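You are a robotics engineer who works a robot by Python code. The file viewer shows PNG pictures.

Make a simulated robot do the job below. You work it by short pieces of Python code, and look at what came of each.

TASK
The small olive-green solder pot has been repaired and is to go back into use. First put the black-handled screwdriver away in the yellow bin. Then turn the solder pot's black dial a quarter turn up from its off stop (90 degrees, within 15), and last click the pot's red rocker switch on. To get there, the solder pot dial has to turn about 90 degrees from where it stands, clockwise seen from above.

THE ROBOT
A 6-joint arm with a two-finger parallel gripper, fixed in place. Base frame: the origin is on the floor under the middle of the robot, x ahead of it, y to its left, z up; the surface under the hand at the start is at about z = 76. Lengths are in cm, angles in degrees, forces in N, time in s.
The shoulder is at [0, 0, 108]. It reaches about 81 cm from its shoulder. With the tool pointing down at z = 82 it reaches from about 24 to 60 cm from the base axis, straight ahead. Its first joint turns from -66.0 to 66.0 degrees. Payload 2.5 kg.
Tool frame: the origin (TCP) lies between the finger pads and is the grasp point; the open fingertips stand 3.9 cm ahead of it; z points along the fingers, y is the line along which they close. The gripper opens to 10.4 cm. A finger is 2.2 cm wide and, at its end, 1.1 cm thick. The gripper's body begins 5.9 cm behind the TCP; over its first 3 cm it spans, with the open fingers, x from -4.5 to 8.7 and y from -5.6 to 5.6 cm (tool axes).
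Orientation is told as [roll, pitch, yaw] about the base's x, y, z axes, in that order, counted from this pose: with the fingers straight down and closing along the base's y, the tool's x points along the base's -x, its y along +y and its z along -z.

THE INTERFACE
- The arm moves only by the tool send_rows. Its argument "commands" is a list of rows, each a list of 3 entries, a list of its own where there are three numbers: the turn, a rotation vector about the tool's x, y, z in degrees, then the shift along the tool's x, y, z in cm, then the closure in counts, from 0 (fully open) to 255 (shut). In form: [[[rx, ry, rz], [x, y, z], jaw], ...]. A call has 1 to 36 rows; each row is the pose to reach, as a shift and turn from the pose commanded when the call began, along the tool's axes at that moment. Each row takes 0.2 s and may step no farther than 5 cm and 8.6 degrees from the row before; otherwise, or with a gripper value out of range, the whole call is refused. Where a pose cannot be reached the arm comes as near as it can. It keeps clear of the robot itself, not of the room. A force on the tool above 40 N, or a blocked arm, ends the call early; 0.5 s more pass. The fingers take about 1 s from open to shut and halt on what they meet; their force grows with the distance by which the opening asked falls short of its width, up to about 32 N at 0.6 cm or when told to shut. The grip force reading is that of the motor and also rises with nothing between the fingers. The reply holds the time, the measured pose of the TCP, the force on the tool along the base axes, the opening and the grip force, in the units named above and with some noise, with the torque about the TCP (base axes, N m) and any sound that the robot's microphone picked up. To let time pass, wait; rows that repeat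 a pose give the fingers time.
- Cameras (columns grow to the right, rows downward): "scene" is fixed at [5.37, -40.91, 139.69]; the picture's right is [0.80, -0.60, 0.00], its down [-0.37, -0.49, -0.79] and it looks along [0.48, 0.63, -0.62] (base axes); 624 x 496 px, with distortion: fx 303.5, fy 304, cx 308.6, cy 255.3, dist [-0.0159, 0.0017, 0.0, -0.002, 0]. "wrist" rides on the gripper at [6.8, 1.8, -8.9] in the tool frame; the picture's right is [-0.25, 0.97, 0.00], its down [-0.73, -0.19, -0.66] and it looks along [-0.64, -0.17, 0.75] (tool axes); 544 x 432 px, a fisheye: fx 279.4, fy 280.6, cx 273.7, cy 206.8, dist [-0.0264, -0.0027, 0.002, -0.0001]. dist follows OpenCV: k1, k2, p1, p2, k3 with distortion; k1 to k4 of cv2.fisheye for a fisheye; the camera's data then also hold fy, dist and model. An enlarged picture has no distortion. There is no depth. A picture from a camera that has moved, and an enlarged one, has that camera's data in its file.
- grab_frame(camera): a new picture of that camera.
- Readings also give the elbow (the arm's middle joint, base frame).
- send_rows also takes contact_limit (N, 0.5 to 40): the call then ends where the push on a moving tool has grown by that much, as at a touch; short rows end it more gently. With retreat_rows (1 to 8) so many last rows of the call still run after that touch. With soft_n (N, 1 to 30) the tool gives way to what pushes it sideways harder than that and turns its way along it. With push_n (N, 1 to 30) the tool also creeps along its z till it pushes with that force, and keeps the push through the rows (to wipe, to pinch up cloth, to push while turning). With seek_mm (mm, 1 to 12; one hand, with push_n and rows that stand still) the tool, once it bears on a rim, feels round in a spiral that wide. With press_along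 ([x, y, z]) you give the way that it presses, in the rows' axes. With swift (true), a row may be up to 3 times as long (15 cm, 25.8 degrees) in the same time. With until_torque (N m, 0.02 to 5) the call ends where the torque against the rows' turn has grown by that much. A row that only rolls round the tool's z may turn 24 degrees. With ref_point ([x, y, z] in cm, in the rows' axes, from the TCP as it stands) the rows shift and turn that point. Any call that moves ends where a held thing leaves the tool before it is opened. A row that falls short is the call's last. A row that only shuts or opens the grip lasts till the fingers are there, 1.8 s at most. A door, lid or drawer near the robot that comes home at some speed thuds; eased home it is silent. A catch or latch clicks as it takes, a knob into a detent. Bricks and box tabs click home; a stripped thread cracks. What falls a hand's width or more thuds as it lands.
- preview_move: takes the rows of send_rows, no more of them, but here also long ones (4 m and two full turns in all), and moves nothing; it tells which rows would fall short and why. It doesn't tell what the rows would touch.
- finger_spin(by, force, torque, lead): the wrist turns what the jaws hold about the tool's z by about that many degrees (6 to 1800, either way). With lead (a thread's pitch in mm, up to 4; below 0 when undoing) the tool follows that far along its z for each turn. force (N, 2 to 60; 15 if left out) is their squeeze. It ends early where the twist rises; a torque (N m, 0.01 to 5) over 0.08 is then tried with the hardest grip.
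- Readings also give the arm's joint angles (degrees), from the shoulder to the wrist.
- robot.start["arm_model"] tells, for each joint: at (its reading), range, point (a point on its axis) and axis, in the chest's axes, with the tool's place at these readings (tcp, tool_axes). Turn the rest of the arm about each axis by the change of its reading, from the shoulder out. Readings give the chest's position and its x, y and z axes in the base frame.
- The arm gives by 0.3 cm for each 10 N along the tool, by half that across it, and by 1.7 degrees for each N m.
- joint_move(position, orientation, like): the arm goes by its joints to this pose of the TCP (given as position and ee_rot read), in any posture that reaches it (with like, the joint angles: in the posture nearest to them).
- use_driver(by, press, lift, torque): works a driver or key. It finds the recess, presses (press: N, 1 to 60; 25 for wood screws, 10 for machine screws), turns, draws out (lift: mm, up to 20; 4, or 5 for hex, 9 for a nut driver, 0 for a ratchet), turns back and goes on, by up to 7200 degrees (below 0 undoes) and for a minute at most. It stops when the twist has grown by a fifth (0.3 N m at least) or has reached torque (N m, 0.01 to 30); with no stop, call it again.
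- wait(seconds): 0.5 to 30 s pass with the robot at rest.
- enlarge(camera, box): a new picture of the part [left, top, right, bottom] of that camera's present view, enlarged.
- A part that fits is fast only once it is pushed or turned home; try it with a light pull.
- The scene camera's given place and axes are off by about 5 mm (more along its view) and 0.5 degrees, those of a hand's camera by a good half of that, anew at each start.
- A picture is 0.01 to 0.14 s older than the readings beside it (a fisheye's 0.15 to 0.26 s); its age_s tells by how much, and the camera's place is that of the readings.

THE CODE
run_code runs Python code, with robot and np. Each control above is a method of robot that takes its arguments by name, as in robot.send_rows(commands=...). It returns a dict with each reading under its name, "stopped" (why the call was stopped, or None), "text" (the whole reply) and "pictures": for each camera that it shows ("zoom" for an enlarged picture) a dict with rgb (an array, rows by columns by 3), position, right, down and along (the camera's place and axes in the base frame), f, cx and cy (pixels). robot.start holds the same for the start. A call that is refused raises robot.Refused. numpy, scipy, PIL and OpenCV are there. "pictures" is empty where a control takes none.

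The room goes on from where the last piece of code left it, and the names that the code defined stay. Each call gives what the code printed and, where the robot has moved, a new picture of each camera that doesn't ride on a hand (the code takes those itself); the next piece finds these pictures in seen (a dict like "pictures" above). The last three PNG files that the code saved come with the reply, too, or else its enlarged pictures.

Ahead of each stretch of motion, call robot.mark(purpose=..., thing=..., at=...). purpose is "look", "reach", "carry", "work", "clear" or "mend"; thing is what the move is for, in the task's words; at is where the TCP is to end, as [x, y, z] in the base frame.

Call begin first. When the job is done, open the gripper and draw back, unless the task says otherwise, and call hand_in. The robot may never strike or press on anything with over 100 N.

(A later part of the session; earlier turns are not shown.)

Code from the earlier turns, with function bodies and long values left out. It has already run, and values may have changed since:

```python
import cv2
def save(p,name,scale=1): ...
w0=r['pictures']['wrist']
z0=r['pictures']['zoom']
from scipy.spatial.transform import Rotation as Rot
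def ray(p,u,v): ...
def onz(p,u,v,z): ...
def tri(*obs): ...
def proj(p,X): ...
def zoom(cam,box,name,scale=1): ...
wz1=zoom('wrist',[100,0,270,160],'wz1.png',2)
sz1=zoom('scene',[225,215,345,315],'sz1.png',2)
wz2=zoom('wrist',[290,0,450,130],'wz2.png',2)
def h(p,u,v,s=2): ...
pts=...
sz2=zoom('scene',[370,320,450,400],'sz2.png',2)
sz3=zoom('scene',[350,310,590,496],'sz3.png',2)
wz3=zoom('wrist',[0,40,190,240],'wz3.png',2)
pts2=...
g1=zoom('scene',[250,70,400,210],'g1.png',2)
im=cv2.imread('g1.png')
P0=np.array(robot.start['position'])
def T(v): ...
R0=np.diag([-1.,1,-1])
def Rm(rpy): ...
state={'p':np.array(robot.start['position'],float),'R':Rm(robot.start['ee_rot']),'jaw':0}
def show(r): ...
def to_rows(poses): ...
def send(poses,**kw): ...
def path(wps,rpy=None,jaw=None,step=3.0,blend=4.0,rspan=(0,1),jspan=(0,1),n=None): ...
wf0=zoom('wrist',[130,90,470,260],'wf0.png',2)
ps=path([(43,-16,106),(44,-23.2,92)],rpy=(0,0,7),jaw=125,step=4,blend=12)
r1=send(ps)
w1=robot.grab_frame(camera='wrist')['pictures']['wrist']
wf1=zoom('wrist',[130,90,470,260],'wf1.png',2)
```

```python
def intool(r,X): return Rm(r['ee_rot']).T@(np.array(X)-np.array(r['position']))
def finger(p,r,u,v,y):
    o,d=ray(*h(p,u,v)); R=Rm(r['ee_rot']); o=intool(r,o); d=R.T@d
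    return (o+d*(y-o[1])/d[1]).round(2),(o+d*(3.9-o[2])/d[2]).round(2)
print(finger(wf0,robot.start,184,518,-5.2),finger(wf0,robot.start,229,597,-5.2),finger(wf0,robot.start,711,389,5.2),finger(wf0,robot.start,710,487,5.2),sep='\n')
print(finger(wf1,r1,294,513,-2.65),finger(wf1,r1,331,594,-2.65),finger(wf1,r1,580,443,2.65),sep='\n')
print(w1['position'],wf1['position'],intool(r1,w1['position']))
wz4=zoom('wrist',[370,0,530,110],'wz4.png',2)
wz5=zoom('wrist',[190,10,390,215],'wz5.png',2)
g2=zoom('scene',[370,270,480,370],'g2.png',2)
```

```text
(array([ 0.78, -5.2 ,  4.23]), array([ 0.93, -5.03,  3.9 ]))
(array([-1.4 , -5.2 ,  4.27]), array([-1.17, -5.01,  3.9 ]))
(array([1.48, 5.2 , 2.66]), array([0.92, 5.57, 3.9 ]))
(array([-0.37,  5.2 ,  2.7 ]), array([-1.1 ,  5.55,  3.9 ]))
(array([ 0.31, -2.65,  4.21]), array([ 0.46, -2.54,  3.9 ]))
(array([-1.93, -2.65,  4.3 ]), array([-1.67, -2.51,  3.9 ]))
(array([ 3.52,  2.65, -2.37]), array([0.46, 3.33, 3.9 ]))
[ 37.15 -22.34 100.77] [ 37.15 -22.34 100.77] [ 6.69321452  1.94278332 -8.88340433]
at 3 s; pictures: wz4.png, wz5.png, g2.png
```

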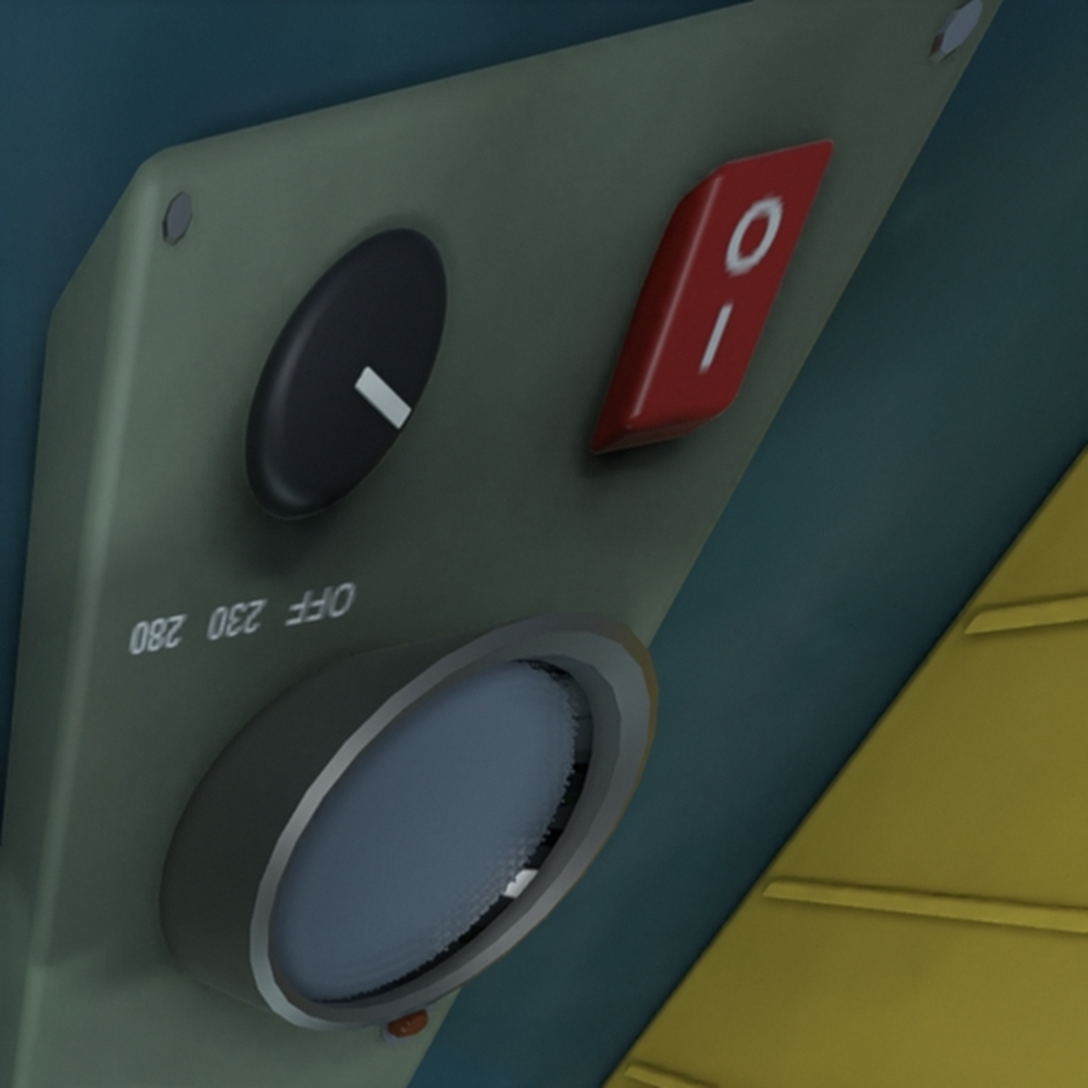

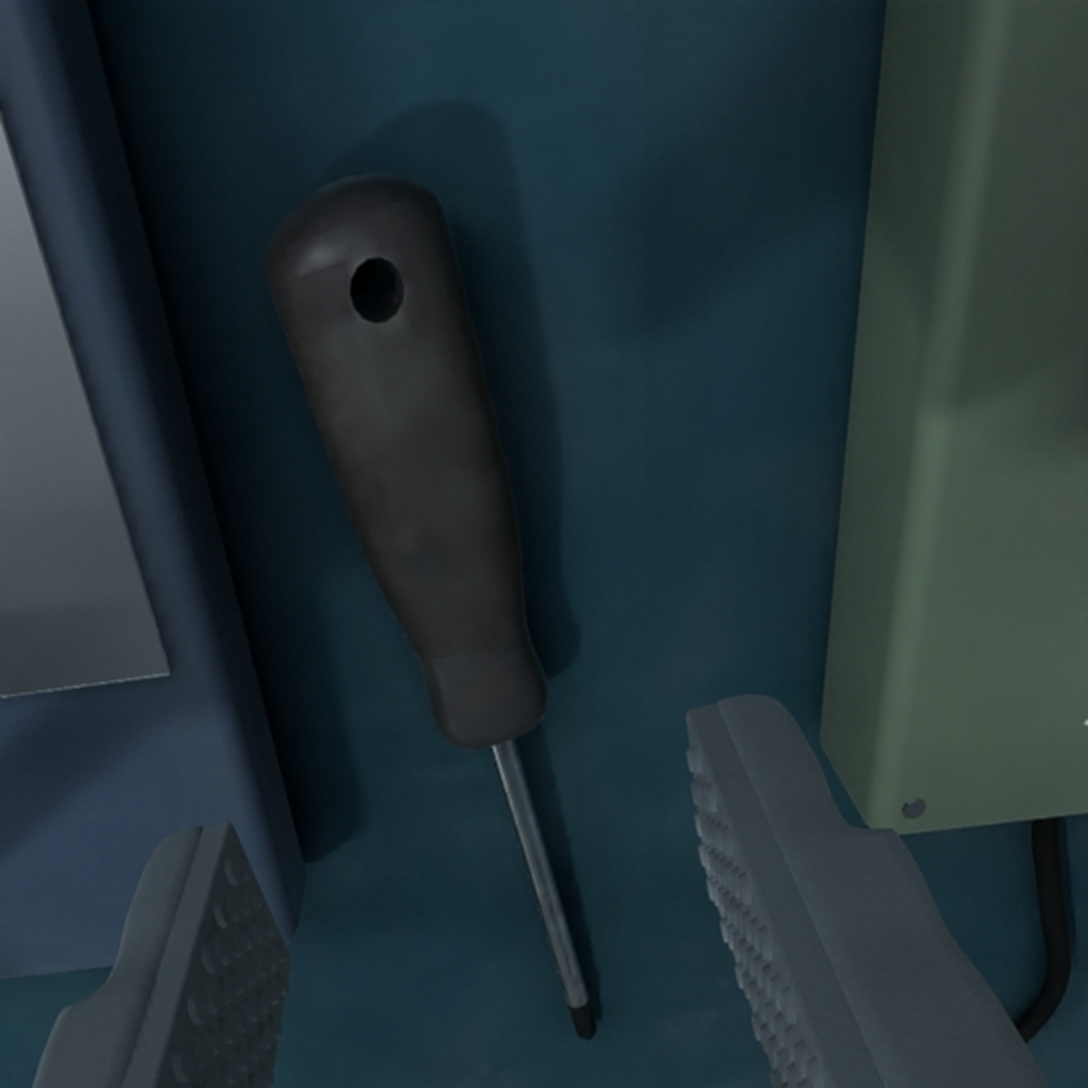

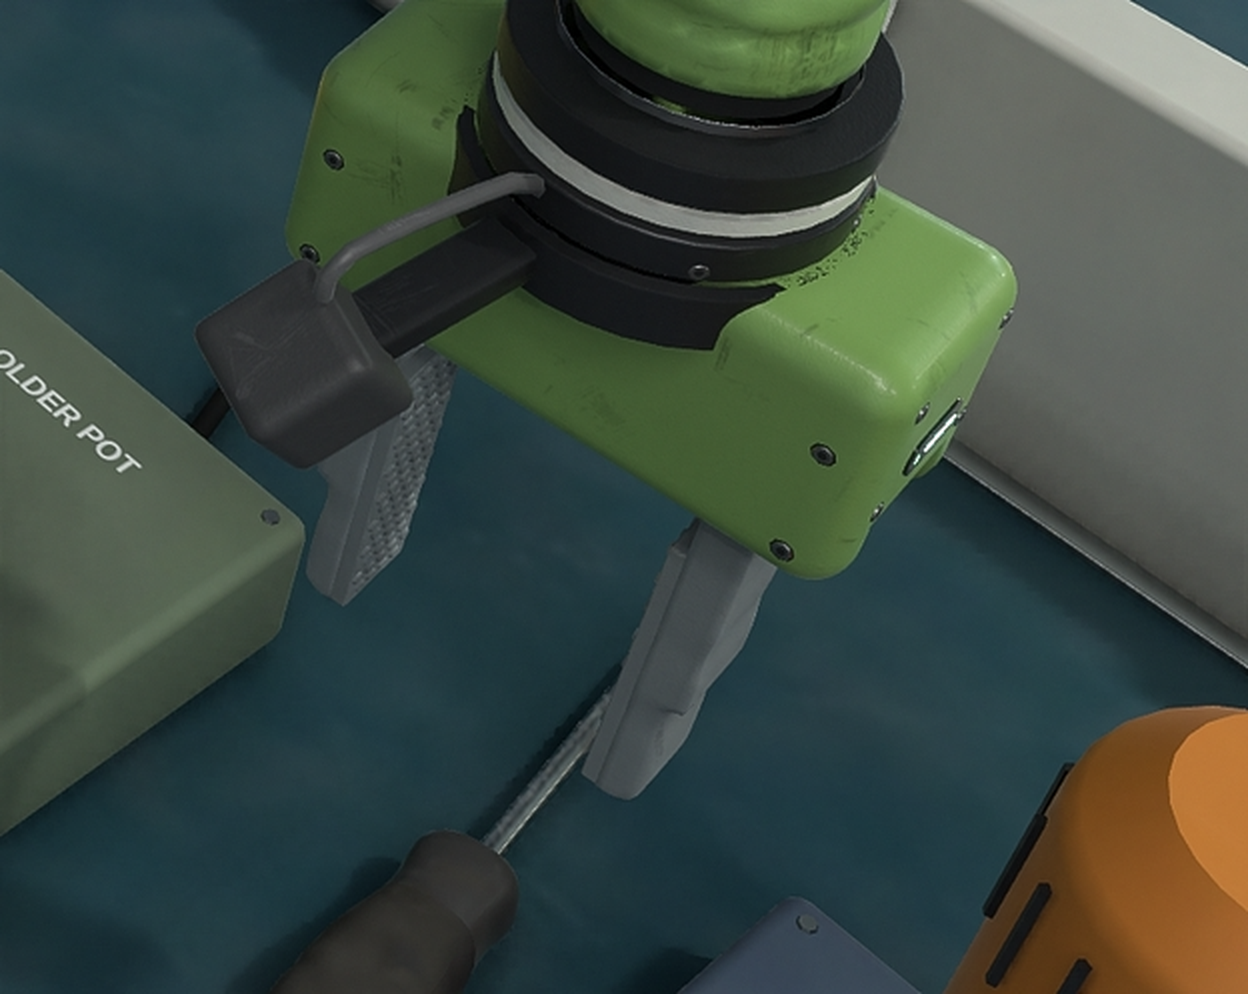

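```python
from scipy.optimize import least_squares
def camR(p): 
    M=np.array([p['right'],p['down'],p['along']]).T; U,_,V=np.linalg.svd(M); return U@V
Rtc=Rm(robot.start['ee_rot']).T@camR(w0); ptc=np.array([6.8,1.8,-8.9])
print(Rtc.T.round(3))
def toolpose(w):
    R=camR(w)@Rtc.T; return np.array(w['position'])-R@ptc,R
views={0:toolpose(w0),1:toolpose(w1)}
print(views[0][0],views[1][0],Rot.from_matrix(views[1][1]@R0).as_euler('xyz',degrees=True))
# observations: name, view ('s' or index), picture, u, v
OB=[]
for k,v in {**pts,**pts2}.items():
    if k in('pot','orangetop','nozzleL','neck'): continue
    OB+= [(k,'s')+tuple(v[0]),(k,0)+tuple(v[1])]
OB+=[('screwFR',1)+h(wz4,178,216),('screwFL',1)+h(wz4,960,26),('screwBR',1)+h(wz5,913,808),('O',1)+h(wz4,754,235),('I',1)+h(wz4,716,338),
('ptr_in',1)+h(wz4,363,378),('ptr_out',1)+h(wz4,405,419),('hole',1)+h(wz5,377,290),('plateBL',1)+h(wz5,168,674),('plateFL',1)+h(w1,362,6),('plateFR',1)+h(w1,79,136),('led',1)+h(w1,95,41),
('rib1b',1)+h(wz4,968,627),('rib2b',1)+h(wz4,766,888),('tip',1)+h(wz5,586,1037),('tip','s')+h(sz2,877,163),('tipb',1)+h(wz5,579,1005),('tipb','s')+h(sz2,846,203)]
# points on the tool: name, view, cam, picture,u,v
TB=[('f0Rn',0,'w')+h(wf0,184,518),('f0Rf',0,'w')+h(wf0,229,597),('f0Ln',0,'w')+h(wf0,711,389),('f0Lf',0,'w')+h(wf0,710,487),
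('f0Ln',0,'s')+h(g1,476,787),('f0Lf',0,'s')+h(g1,529,769),('f0Rn',0,'s')+h(g1,699,920),
('f1Rn',1,'w')+h(wz5,229,823),('f1Rf',1,'w')+h(wz5,292,958),('f1Ln',1,'w')+h(wz5,686,711),
('f1Ln',1,'s')+h(g2,343,605),('f1Lf',1,'s')+h(g2,401,553),('f1Rn',1,'s')+h(g2,582,773),
('bR',0,'w')+h(w0,175,655),('bL',0,'w')+h(w0,996,549),('bR2',0,'w')+h(w0,132,825),
('bR',0,'s')+h(g1,667,527),('bL',0,'s')+h(g1,443,433),('bR2',0,'s')+h(g1,671,422),
('bR',1,'s')+h(g2,781,550),('bL',1,'s')+h(g2,309,254),('bR2',1,'s')+h(g2,822,454)]
widths={0:10.4,1:5.29}
def bundle():
    global CAL
    names=sorted({o[0] for o in OB})
    X0=np.array([tri(*[o[2:] for o in OB if o[0]==n])[0] for n in names])
    vk=sorted(views); wk=sorted(widths)
    rays=[ray(*o[2:]) for o in OB]; trays=[ray(*o[3:]) for o in TB]
    def unpack(x):
        c={'w':x[0:6],'s':x[6:12]}; i=12
        c['v']={k:x[i+6*j:i+6*j+6] for j,k in enumerate(vk)}; i+=6*len(vk)
        c['fz']={k:x[i+j] for j,k in enumerate(wk)}; i+=len(wk)
        c['fx'],c['fdy']=x[i:i+2]; i+=2
        c['b']=x[i:i+4]; i+=4
        c['X']=dict(zip(names,x[i:].reshape(-1,3))); return c
    def res(x):
        c=unpack(x); r=[c['w'][:3]/.25,c['w'][3:]/.3,c['s'][:3]/.6,c['s'][3:]/.5]
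        for k in vk: r+=[c['v'][k][:3]/.06,c['v'][k][3:]/.08]
        r.append([(c['fz'][0]-3.9)/.07,(c['fx']-1.07)/.06,c['fdy']/.05])
        for o,(a,d) in zip(OB,rays):
            a,d=corr(c,o[1],a,d); e=c['X'][o[0]]-a; r.append(np.cross(e/np.linalg.norm(e),d)/.0015)
        for o,(a,d) in zip(TB,trays):
            a,d=corr(c,'s' if o[2]=='s' else o[1],a,d); n=o[0]
            if n[0]=='f':
                k=int(n[1:-2]); q=[c['fx']*(1 if n[-1]=='n' else -1),(widths[k]/2+c['fdy'])*(1 if n[-2]=='L' else -1),c['fz'][k]]
            else:
                b=c['b']; q={'bR':[b[0],-b[1],b[2]],'bL':[b[0],b[1],b[2]],'bR2':[b[0],-b[1],b[3]]}[n]
            p,R=vpose(c,o[1]); e=p+R@np.array(q)-a; r.append(np.cross(e/np.linalg.norm(e),d)/(.0015 if o[2]=='s' else .003))
        return np.concatenate(r)
    x0=np.r_[np.zeros(12+6*len(vk)),[3.5]*len(wk),1.1,0,2,5,-6.5,-9,X0.ravel()]
    s=least_squares(res,x0,loss='soft_l1'); CAL=unpack(s.x); print('cost',s.cost,len(s.fun))
    for k,v in CAL.items():
        if k in('X','v'):
            for n,q in v.items(): print('  ',n,q.round(2))
        else: print(k,np.round(v,2) if k!='fz' else v)
def vpose(c,k):
    p,R=views[k]; v=c['v'].get(k,np.zeros(6)); return p+v[:3],Rot.from_rotvec(v[3:],degrees=True).as_matrix()@R
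def corr(c,k,a,d):
    if k=='s': return a+c['s'][:3],Rot.from_rotvec(c['s'][3:],degrees=True).apply(d)
    p,R=views[k]; at=R.T@(a-p)+c['w'][:3]; dt=Rot.from_rotvec(c['w'][3:],degrees=True).apply(R.T@d)
    p,R=vpose(c,k); return p+R@at,R@dt
def cz(k,p,u,v,z):
    a,d=corr(CAL,k,*ray(*h(p,u,v))); return (a+d*(z-a[2])/d[2]).round(2)
bundle()
```

```text
[[-0.253  0.967  0.001]
 [-0.729 -0.19  -0.658]
 [-0.636 -0.167  0.753]]
[ 41.89   3.58 115.09] [ 44.08853251 -23.30402265  91.84714021] [0.12271737 0.16059612 6.81811944]
cost 273.3348242129966 297
w [ 0.19 -0.38 -0.08 -0.34 -0.23 -0.13]
s [-0.29  0.16 -0.15 -0.58  0.25  0.55]
   0 [ 0.04 -0.01 -0.01  0.03 -0.02 -0.06]
   1 [-0.03  0.    0.01 -0.01  0.01  0.09]
fz {0: np.float64(3.904175237607657), 1: np.float64(3.015638993074365)}
fx 1.05
fdy 0.1
b [ 2.46  4.71 -6.9  -9.35]
   I [33.41 -5.46 81.67]
   O [32.39 -5.48 81.47]
   binBL [52.11 24.98 87.8 ]
   binBR [51.67  9.87 88.31]
   bin_in [51.16 23.97 76.18]
   blueBL [ 51.28 -28.86  79.38]
   blueFL [ 28.74 -28.84  79.4 ]
   hole [ 39.43 -24.06  78.89]
   led [ 30.97 -42.15  79.4 ]
   plateBL [ 44.99 -29.15  79.5 ]
   plateBR [ 45.02 -45.14  79.33]
   plateFL [ 35.04 -29.17  79.46]
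   plateFR [ 34.96 -45.13  79.27]
   ptr_in [ 33.22 -11.96  82.64]
   ptr_out [ 33.75 -11.03  82.64]
   rib1 [32.27  9.58 87.12]
   rib1b [32.56  9.67 76.47]
   rib2 [38.07  9.59 87.11]
   rib2b [38.54  9.67 76.44]
   rib3 [43.96  9.52 87.16]
   rib4 [49.91  9.59 87.02]
   screwBL [49.27 -3.29 80.78]
   screwBR [ 49.26 -14.74  80.69]
   screwFL [30.75 -3.25 80.78]
   screwFR [ 30.75 -14.75  80.78]
   tip [ 58.13 -21.35  76.38]
   tipb [ 57.12 -21.47  76.13]
at 3 s; pictures: none, as the robot has not moved
```

```python
def resid():
  for o in OB:
    a,d=corr(CAL,o[1],*ray(*o[2:])); e=CAL['X'][o[0]]-a; m=e-d*(e@d)
    if np.linalg.norm(m)>.08: print(o[0],o[1],m.round(2))
resid()
for n,(u,v) in {'butt':(345,180),'L1':(270,280),'R1':(452,235),'L2':(352,515),'R2':(507,470),'neckL':(430,700),'neckR':(547,690)}.items(): print(n,cz(1,wz5,u,v,77.5))
```

```text
rib1b s [0.25 0.   0.11]
rib1b 0 [ 0.32  0.03 -0.01]
rib2b s [ 0.31 -0.06  0.12]
rib2b 0 [0.38 0.02 0.03]
plateBL 0 [-0.09  0.01 -0.03]
plateFR s [-0.1   0.03 -0.05]
plateFR 0 [ 0.08 -0.03  0.03]
led 0 [ 0.05  0.06 -0.07]
rib1b 1 [-5.58  0.11 -0.12]
rib2b 1 [-5.25  0.71 -0.56]
tip s [-0.13 -0.01 -0.11]
butt [ 38.03 -24.4   77.5 ]
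L1 [ 39.2  -25.95  77.5 ]
R1 [ 38.99 -22.75  77.5 ]
L2 [ 43.12 -25.26  77.5 ]
R2 [ 42.73 -22.18  77.5 ]
neckL [ 47.05 -24.28  77.5 ]
neckR [ 47.17 -21.75  77.5 ]
at 3 s; pictures: none, as the robot has not moved
```

```python
OB=[o for o in OB if not(o[1]==1 and o[0] in('rib1b','rib2b'))]
OB+=[('rib2b',1)+h(wz4,968,627),('rib3b',1)+h(wz4,766,888),('rib3b','s')+h(sz1,895,718),('rib3b',0)+h(wz2,114,655)]
bundle(); resid()
for z in (75.8,76,76.2):
    print(z,'potBRbottom',cz('s',sz2,378,180,z),cz(1,wz5,822,745,z),'potFRbottom',cz(1,wz4,52,305,z),cz('s',z0,197*2,392*2,z))
    print('  bin',cz('s',sz1,437,954,z),cz('s',sz1,1075,625,z),cz('s',sz1,200,672,z),cz('s',sz1,800,768,z),cz(1,wz4,860,730,z))
print('bin top',cz('s',sz1,130,348,88.2),cz('s',sz1,385,636,88.2),cz('s',sz1,1108,300,88.2),cz('s',sz1,806,78,88.2),cz(0,wz2,700,878,88.2),cz(0,wz2,203,994,88.2),cz(0,wz2,853,2,88.2),cz(0,wz2,90,2,88.2))
for n,(u,v) in {'butt':(345,180),'L1':(270,280),'R1':(452,235),'L2':(352,515),'R2':(507,470),'neckL':(430,700),'neckR':(547,690)}.items(): print(n,cz(1,wz5,u,v,77.5))
```

```text
cost 13.807057994567135 303
w [ 0.2  -0.38 -0.08 -0.33 -0.27 -0.11]
s [-0.26  0.1  -0.17 -0.55  0.25  0.62]
   0 [ 0.03 -0.   -0.02  0.03 -0.01 -0.02]
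   1 [-0.02 -0.    0.02 -0.   -0.01  0.03]
fz {0: np.float64(3.903480009185682), 1: np.float64(3.0181669921602583)}
fx 1.05
fdy 0.1
b [ 2.46  4.71 -6.9  -9.35]
   I [33.44 -5.45 81.66]
   O [32.42 -5.47 81.46]
   binBL [52.08 24.97 87.82]
   binBR [51.66  9.88 88.33]
   bin_in [51.14 23.97 76.19]
   blueBL [ 51.29 -28.85  79.39]
   blueFL [ 28.75 -28.85  79.39]
   hole [ 39.45 -24.06  78.88]
   led [ 30.97 -42.13  79.4 ]
   plateBL [ 45.   -29.16  79.51]
   plateBR [ 45.04 -45.12  79.34]
   plateFL [ 35.05 -29.16  79.46]
   plateFR [ 34.96 -45.11  79.28]
   ptr_in [ 33.24 -11.95  82.64]
   ptr_out [ 33.78 -11.02  82.63]
   rib1 [32.27  9.58 87.11]
   rib1b [32.25  9.64 76.41]
   rib2 [38.07  9.59 87.11]
   rib2b [38.18  9.64 76.51]
   rib3 [43.95  9.53 87.16]
   rib3b [43.99  9.66 76.47]
   rib4 [49.9   9.59 87.04]
   screwBL [49.27 -3.28 80.79]
   screwBR [ 49.29 -14.74  80.69]
   screwFL [30.78 -3.24 80.77]
   screwFR [ 30.78 -14.74  80.77]
   tip [ 57.98 -21.39  76.61]
   tipb [ 56.99 -21.5   76.34]
plateBL 0 [-0.1  -0.   -0.02]
plateFR s [-0.13  0.04 -0.07]
led 0 [ 0.03  0.06 -0.07]
tip s [-0.11 -0.01 -0.09]
75.8 potBRbottom [ 50.19 -15.23  75.8 ] [ 50.22 -15.22  75.8 ] potFRbottom [ 29.94 -15.23  75.8 ] [ 30.58 -15.09  75.8 ]
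  bin [28.79 10.29 75.8 ] [51.37 10.07 75.8 ] [28.67 24.23 75.8 ] [40.95 10.13 75.8 ] [40.19  9.76 75.8 ]
76 potBRbottom [ 50.05 -15.31  76.  ] [ 50.11 -15.28  76.  ] potFRbottom [ 30.   -15.29  76.  ] [ 30.5  -15.17  76.  ]
  bin [28.72 10.13 76.  ] [51.23  9.91 76.  ] [28.59 24.02 76.  ] [40.84  9.97 76.  ] [40.17  9.5  76.  ]
76.2 potBRbottom [ 49.91 -15.39  76.2 ] [ 50.01 -15.34  76.2 ] potFRbottom [ 30.06 -15.35  76.2 ] [ 30.42 -15.25  76.2 ]
  bin [28.64  9.97 76.2 ] [51.08  9.75 76.2 ] [28.52 23.82 76.2 ] [40.73  9.81 76.2 ] [40.14  9.24 76.2 ]
bin top [28.46 24.42 88.2 ] [28.36 10.01 88.2 ] [51.77 10.   88.2 ] [51.67 24.51 88.2 ] [51.91 24.76 88.2 ] [51.72  9.89 88.2 ] [34.25 24.74 88.2 ] [30.37  9.75 88.2 ]
butt [ 38.05 -24.4   77.5 ]
L1 [ 39.21 -25.95  77.5 ]
R1 [ 39.01 -22.75  77.5 ]
L2 [ 43.14 -25.26  77.5 ]
R2 [ 42.76 -22.18  77.5 ]
neckL [ 47.07 -24.29  77.5 ]
neckR [ 47.2  -21.75  77.5 ]
at 3 s; pictures: none, as the robot has not moved
```

```python
state['p']=np.array([44.06,-23.3,91.9])
ps=path([(43.6,-23.6,85),(43.6,-23.6,79.3)],rpy=(0,0,9),jaw=150,step=3,rspan=(0,.6),jspan=(0,.4))
robot.mark(purpose='reach',thing='black-handled screwdriver',at=[43.6,-23.6,79.3])
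r2=send(ps)
w2=robot.grab_frame(camera='wrist')['pictures']['wrist']; save(w2,'w2.png',2); print(toolpose(w2)[0])
g3=zoom('scene',[360,310,470,410],'g3.png',1.5)
```

```text
t: 5.1
position: [43.68, -23.47, 79.39]
ee_rot: [0.0, 0.1, 8.7]
wrist_force: [0.0, 0.6, -0.2]
wrist_torque: [0.01, 0.01, -0.01]
width: 4.29
grasp_force: 0.1
joint angles: [28.4, 64.2, 0.0, 77.9, -11.5, 44.1, -48.5]
elbow: [27.17, -14.99, 119.74]
joints allow a turn about the tool's z of: [220.0, -120.0]
chest position: [-0.05, 0.02, 108.04]
chest axes: [[1.0, 0.0, 0.0], [0.0, 1.0, 0.0], [0.0, 0.0, 1.0]]
[ 43.58089805 -23.57271988  79.27037546]
at 5 s; pictures: scene, w2.png, g3.png
```

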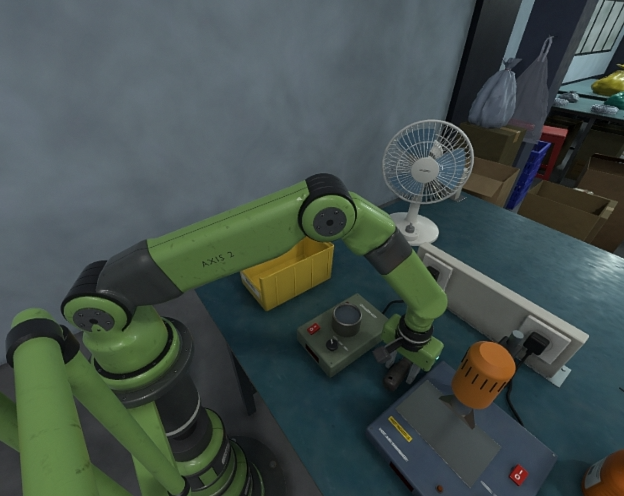

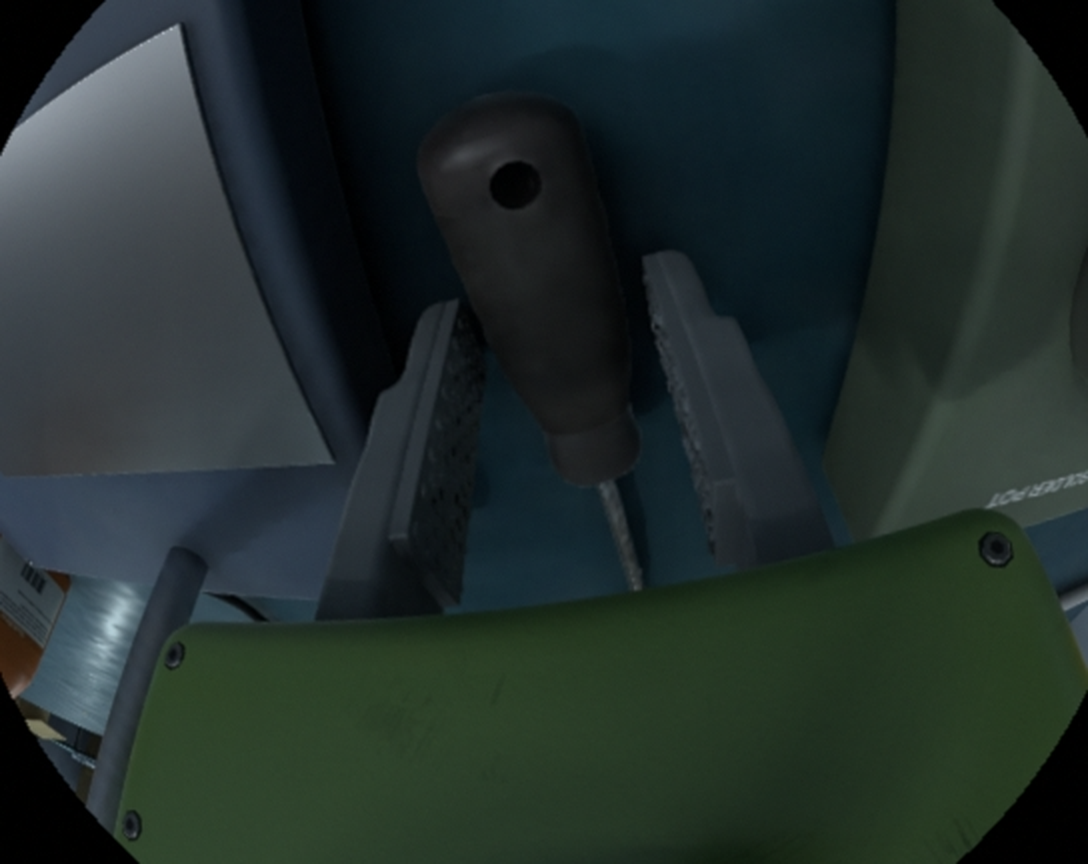

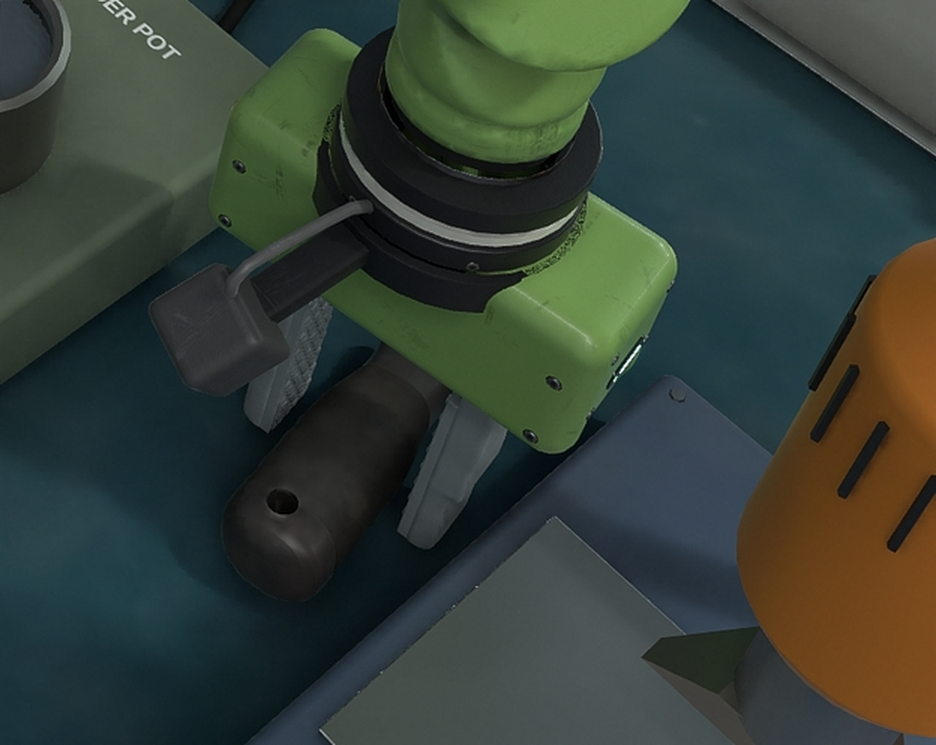

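```python
r3=send([(state['p'],state['R'],205)])
w3=robot.grab_frame(camera='wrist')['pictures']['wrist']; save(w3,'w3.png',1.5)
```

```text
t: 5.9
position: [43.67, -23.47, 79.36]
ee_rot: [0.2, 0.1, 9.1]
wrist_force: [0.1, 0.9, -0.4]
mean force: [0.05, -0.3, -0.14]
wrist_torque: [0.01, -0.01, 0.03]
width: 3.36
grasp_force: 32.7
joint angles: [28.4, 64.3, 0.0, 77.9, -11.5, 44.1, -49.0]
elbow: [27.17, -14.99, 119.74]
joints allow a turn about the tool's z of: [220.0, -120.0]
chest position: [-0.05, 0.02, 108.04]
chest axes: [[1.0, 0.0, 0.0], [0.0, 1.0, 0.0], [0.0, 0.0, 1.0]]
at 6 s; pictures: scene, w3.png
```

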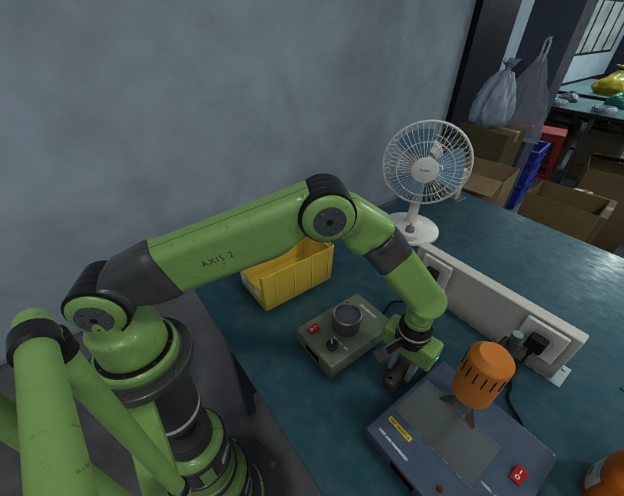

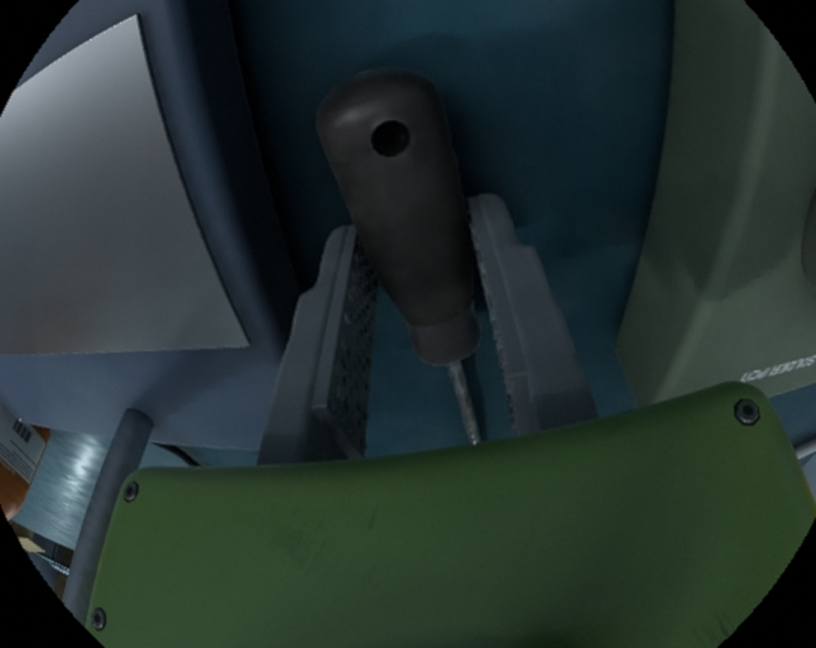

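```python
ps=path([(43.6,-23.3,97),(35,17.0,98),(34.8,17.0,94)],rpy=(0,0,9),step=4,blend=9)
print(len(ps),robot.preview_move(commands=to_rows(ps))['text'])
robot.mark(purpose='carry',thing='black-handled screwdriver',at=[35.4,17.1,79.6])
r4=send(ps)
w4=robot.grab_frame(camera='wrist')['pictures']['wrist']; save(w4,'w4.png',2); print(toolpose(w4)[0])
g4=zoom('scene',[220,180,350,315],'g4.png',2)
wz6=zoom('wrist',[100,0,460,300],'wz6.png',2)
```

```text
22 every row is in reach
t: 10.6
position: [34.88, 17.06, 94.16]
ee_rot: [0.1, 0.2, 9.1]
wrist_force: [0.1, 0.5, -1.0]
wrist_torque: [-0.03, 0.04, 0.02]
width: 3.36
grasp_force: 31.6
joint angles: [-26.0, 32.4, 0.0, 109.4, -11.4, 44.6, 5.1]
elbow: [17.8, 9.0, 134.62]
joints allow a turn about the tool's z of: [160.0, -170.0]
chest position: [-0.05, 0.02, 108.04]
chest axes: [[1.0, 0.0, 0.0], [0.0, 1.0, 0.0], [0.0, 0.0, 1.0]]
[34.92996387 17.01369798 93.9951908 ]
at 11 s; pictures: scene, w4.png, g4.png, wz6.png
```

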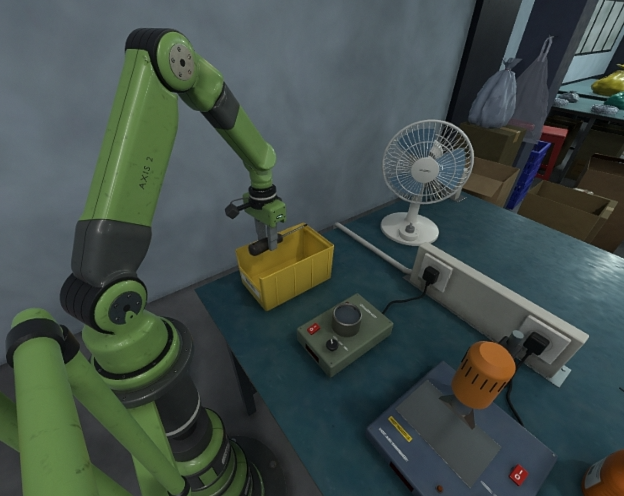

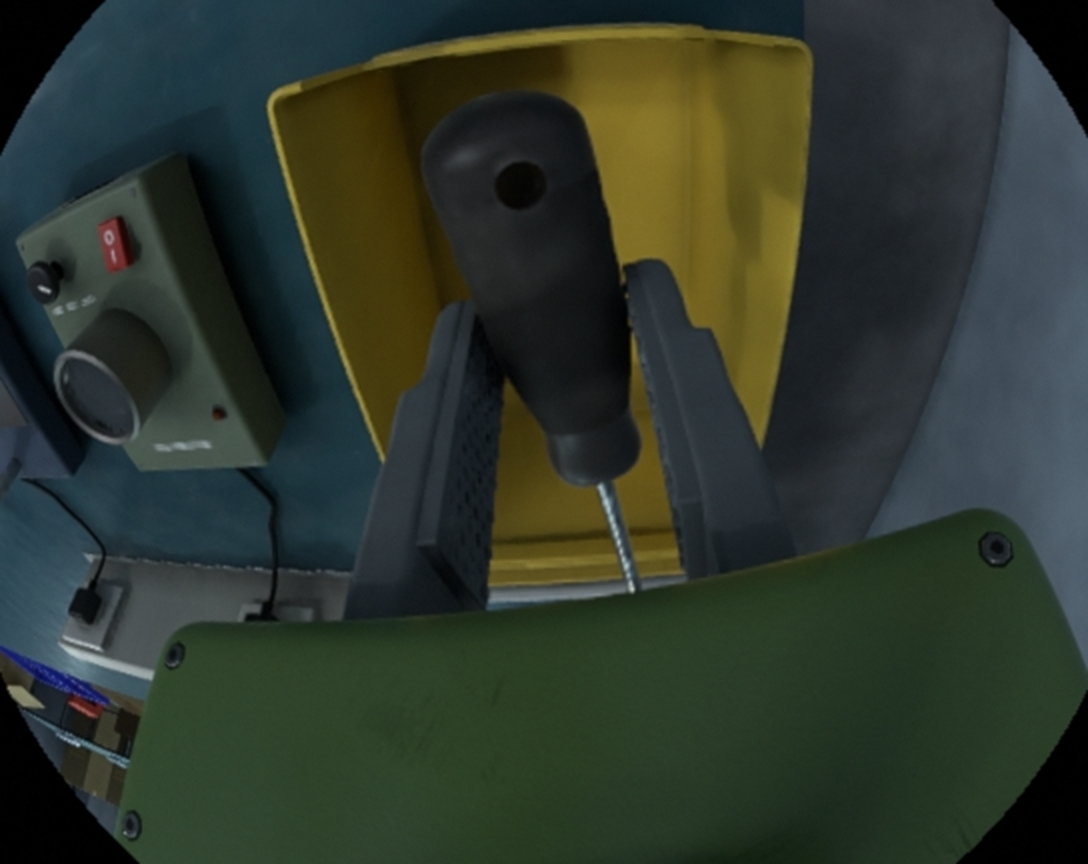

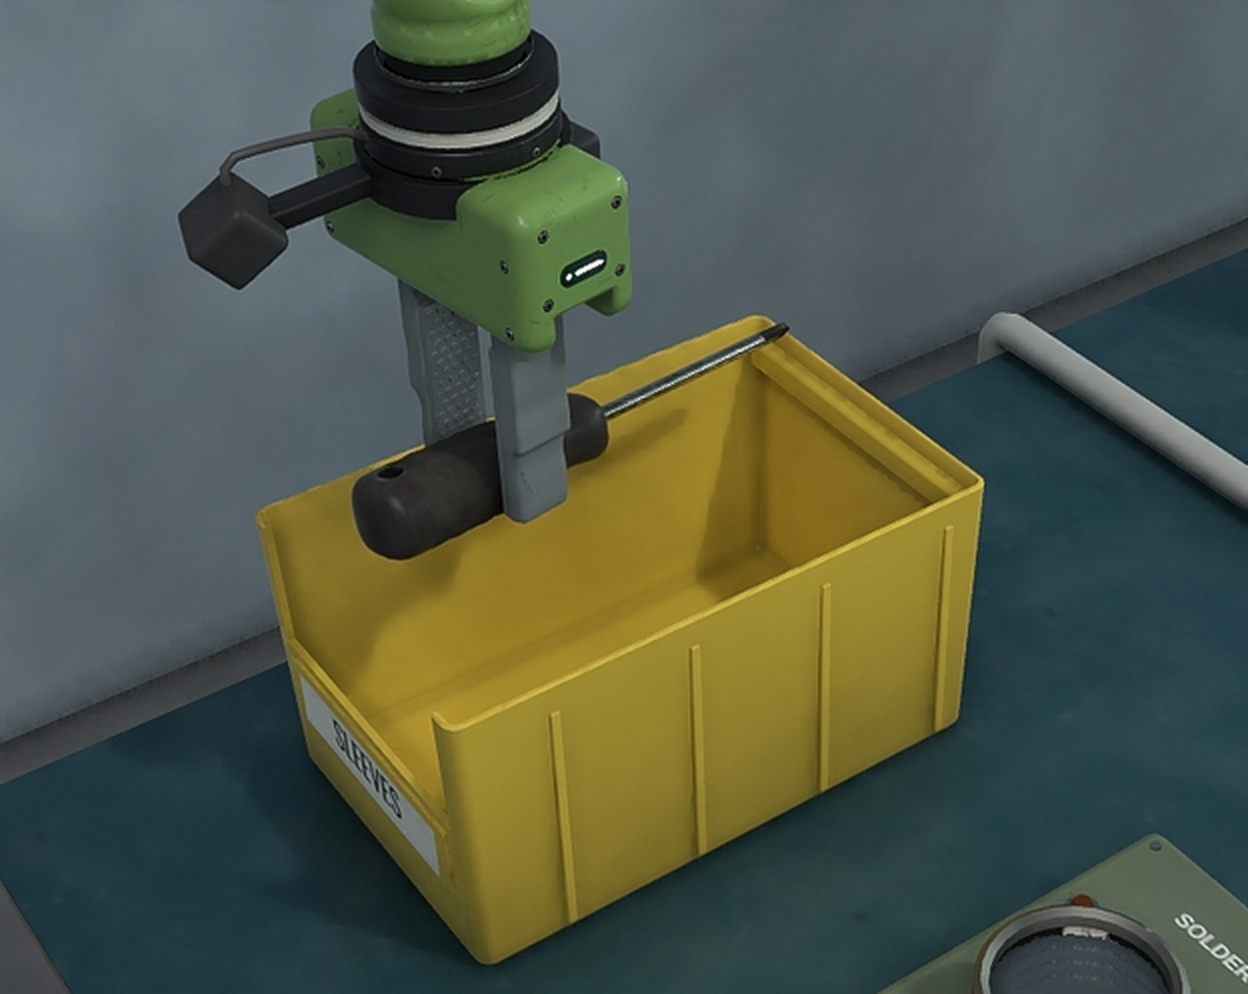

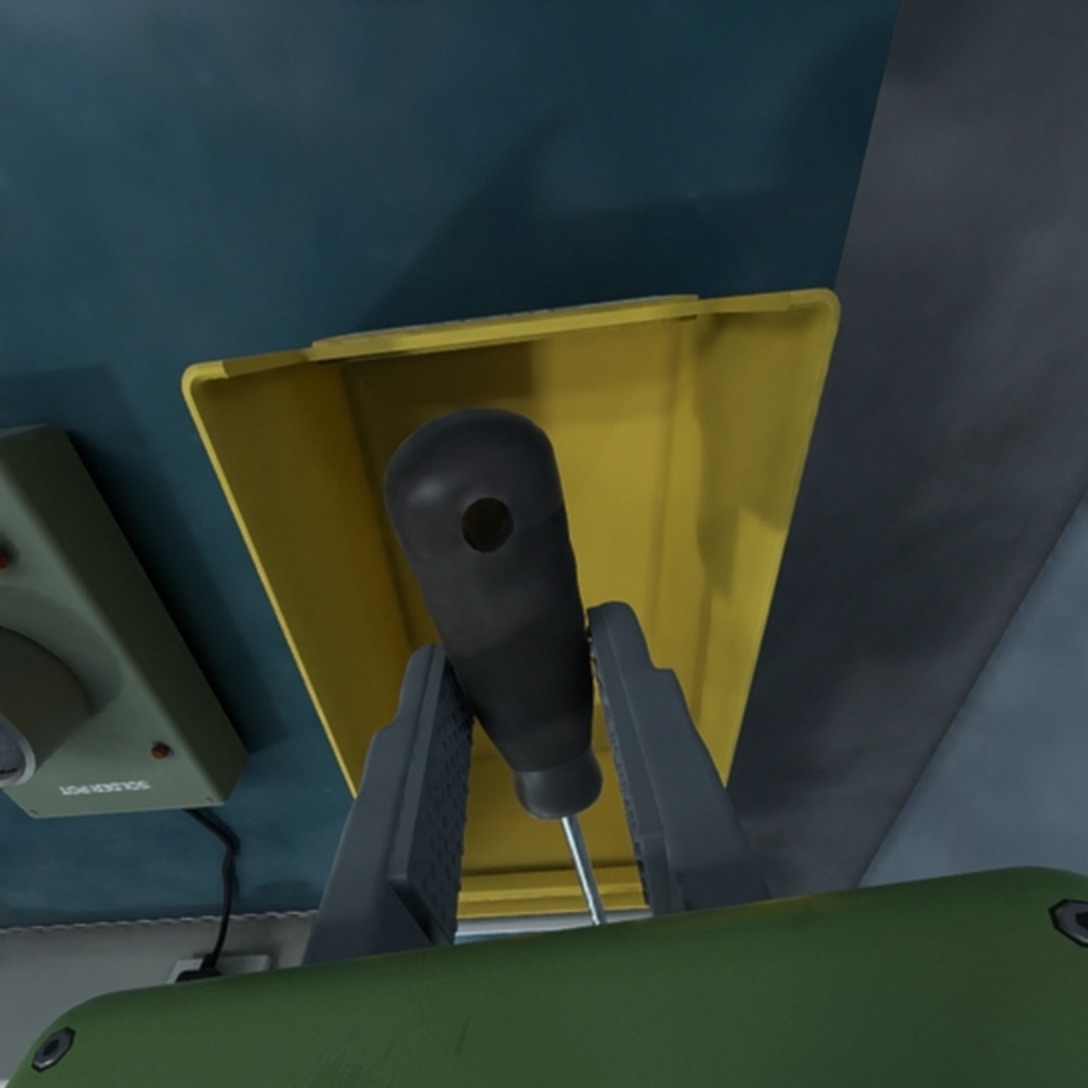

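```python
views[4]=toolpose(w4)
def ctri(*obs):
    A=np.zeros((3,3));b=np.zeros(3);rs=[]
    for k,p,u,v in obs:
        o,d=corr(CAL,k,*ray(*h(p,u,v)));M=np.eye(3)-np.outer(d,d);A+=M;b+=M@o;rs.append((o,M))
    X=np.linalg.solve(A,b)
    return X.round(2),[round(float(np.linalg.norm(M@(X-o))),2) for o,M in rs]
print('FR',ctri((4,wz6,186,368),('s',g4,450,729)),'FL',ctri((4,wz6,834,293),('s',g4,258,517)))
print('front wall top',ctri((4,wz6,697,314),('s',g4,296,642)))
print('inner front',cz(4,wz6,500,344,82.7),'sides',cz(4,wz6,270,585,88.2),cz(4,wz6,778,550,88.2))
for y in (19,19.3,19.6):
    a,d=corr(CAL,'s',*ray(*h(g4,790,327))); print('tip',(a+d*(y-a[1])/d[1]).round(2))
print('lip',ctri(('s',sz1,797,116),(0,wz2,668,848)),ctri(('s',sz1,797,142),(0,wz2,655,833)))
wz7=zoom('wrist',[0,85,90,175],'wz7.png',2)
sz4=zoom('scene',[300,308,356,358],'sz4.png',2)
```

```text
FR (array([28.39,  9.86, 88.29]), [0.01, 0.01]) FL (array([28.39, 24.17, 88.32]), [0.04, 0.04])
front wall top (array([28.6 , 22.82, 82.99]), [0.16, 0.16])
inner front [28.92 16.9  82.7 ] sides [33.54  9.67 88.2 ] [33.92 24.31 88.2 ]
tip [49.25 19.   91.43]
tip [49.47 19.3  91.19]
tip [49.69 19.6  90.95]
lip (array([51.2 , 24.28, 87.1 ]), [0.05, 0.05]) (array([51.1 , 24.29, 86.14]), [0.02, 0.02])
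at 11 s; pictures: wz7.png, sz4.png
```

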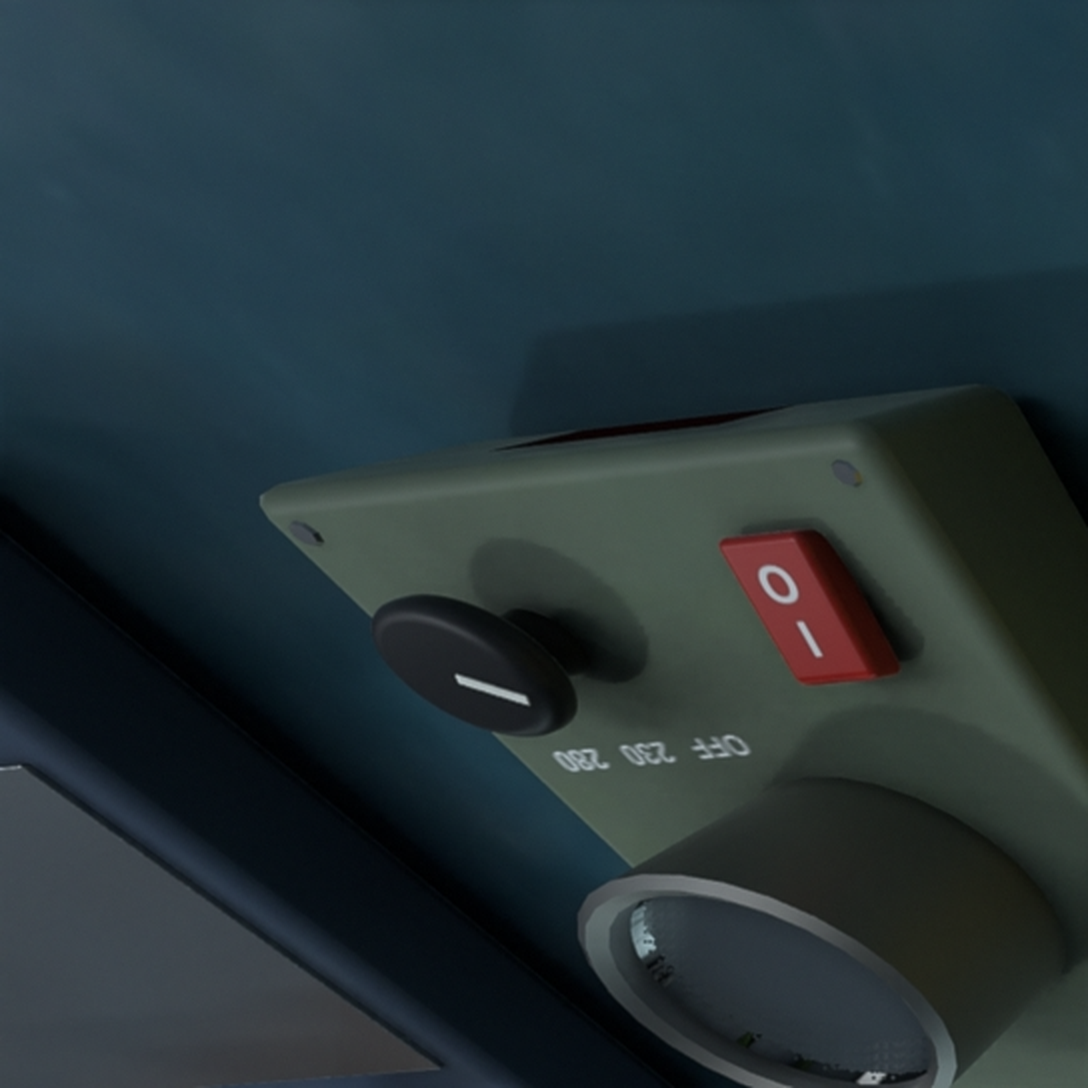

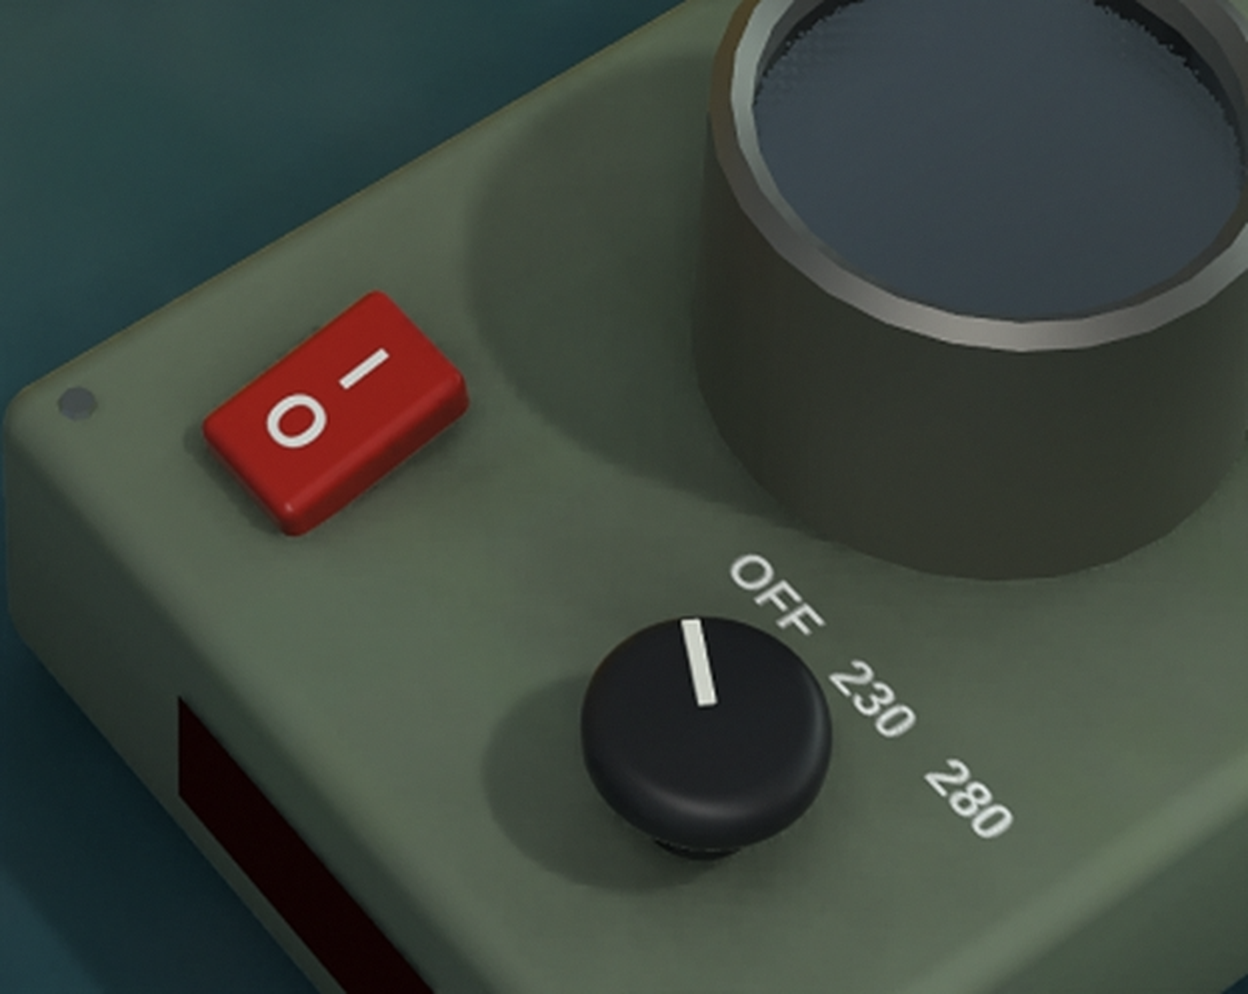

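```python
state['p']=np.array([34.88,17.03,94.03])
robot.mark(purpose='carry',thing='black-handled screwdriver',at=[35.6,17.0,79.6])
r5=send(path([(35.2,17,88),(35.6,17.0,81.5)],step=2.5))
if not r5['stopped'] and np.linalg.norm(r5['wrist_force'])<4:
    p=state['p'].copy()
    r5=send([(p+[0,0,-dz],state['R'],205) for dz in (.5,1,1.3,1.55,1.75,1.95,2.15,2.3)],contact_limit=3)
w5=robot.grab_frame(camera='wrist')['pictures']['wrist']; save(w5,'w5.png',2); print(toolpose(w5)[0])
g5=zoom('scene',[220,180,350,315],'g5.png',1.5)
```

```text
t: 12.5
position: [35.49, 16.95, 81.64]
ee_rot: [0.1, 0.2, 9.1]
wrist_force: [-0.4, 0.3, -0.8]
wrist_torque: [0.0, 0.03, 0.03]
width: 3.36
grasp_force: 31.1
joint angles: [-25.5, 50.9, 0.0, 108.5, -5.8, 24.0, 10.1]
elbow: [24.87, 11.84, 126.86]
joints allow a turn about the tool's z of: [160.0, -180.0]
chest position: [-0.05, 0.02, 108.04]
chest axes: [[1.0, 0.0, 0.0], [0.0, 1.0, 0.0], [0.0, 0.0, 1.0]]
t: 14.4
position: [35.55, 16.94, 79.82]
ee_rot: [0.2, 0.1, 9.1]
wrist_force: [-0.3, 0.6, 1.2]
wrist_torque: [0.02, 0.01, 0.0]
width: 3.36
grasp_force: 31.3
joint angles: [-25.6, 53.7, 0.0, 107.7, -5.2, 21.6, 10.7]
elbow: [25.42, 11.83, 125.49]
joints allow a turn about the tool's z of: [160.0, -180.0]
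chest position: [-0.05, 0.02, 108.04]
chest axes: [[1.0, 0.0, 0.0], [0.0, 1.0, 0.0], [0.0, 0.0, 1.0]]
stopped in row 7: the force on the tool changed by as much as was asked; the commanded pose now lies on the row's line, as far along as the tool got
[35.62647432 16.84816535 79.56994147]
at 14 s; pictures: scene, w5.png, g5.png
```

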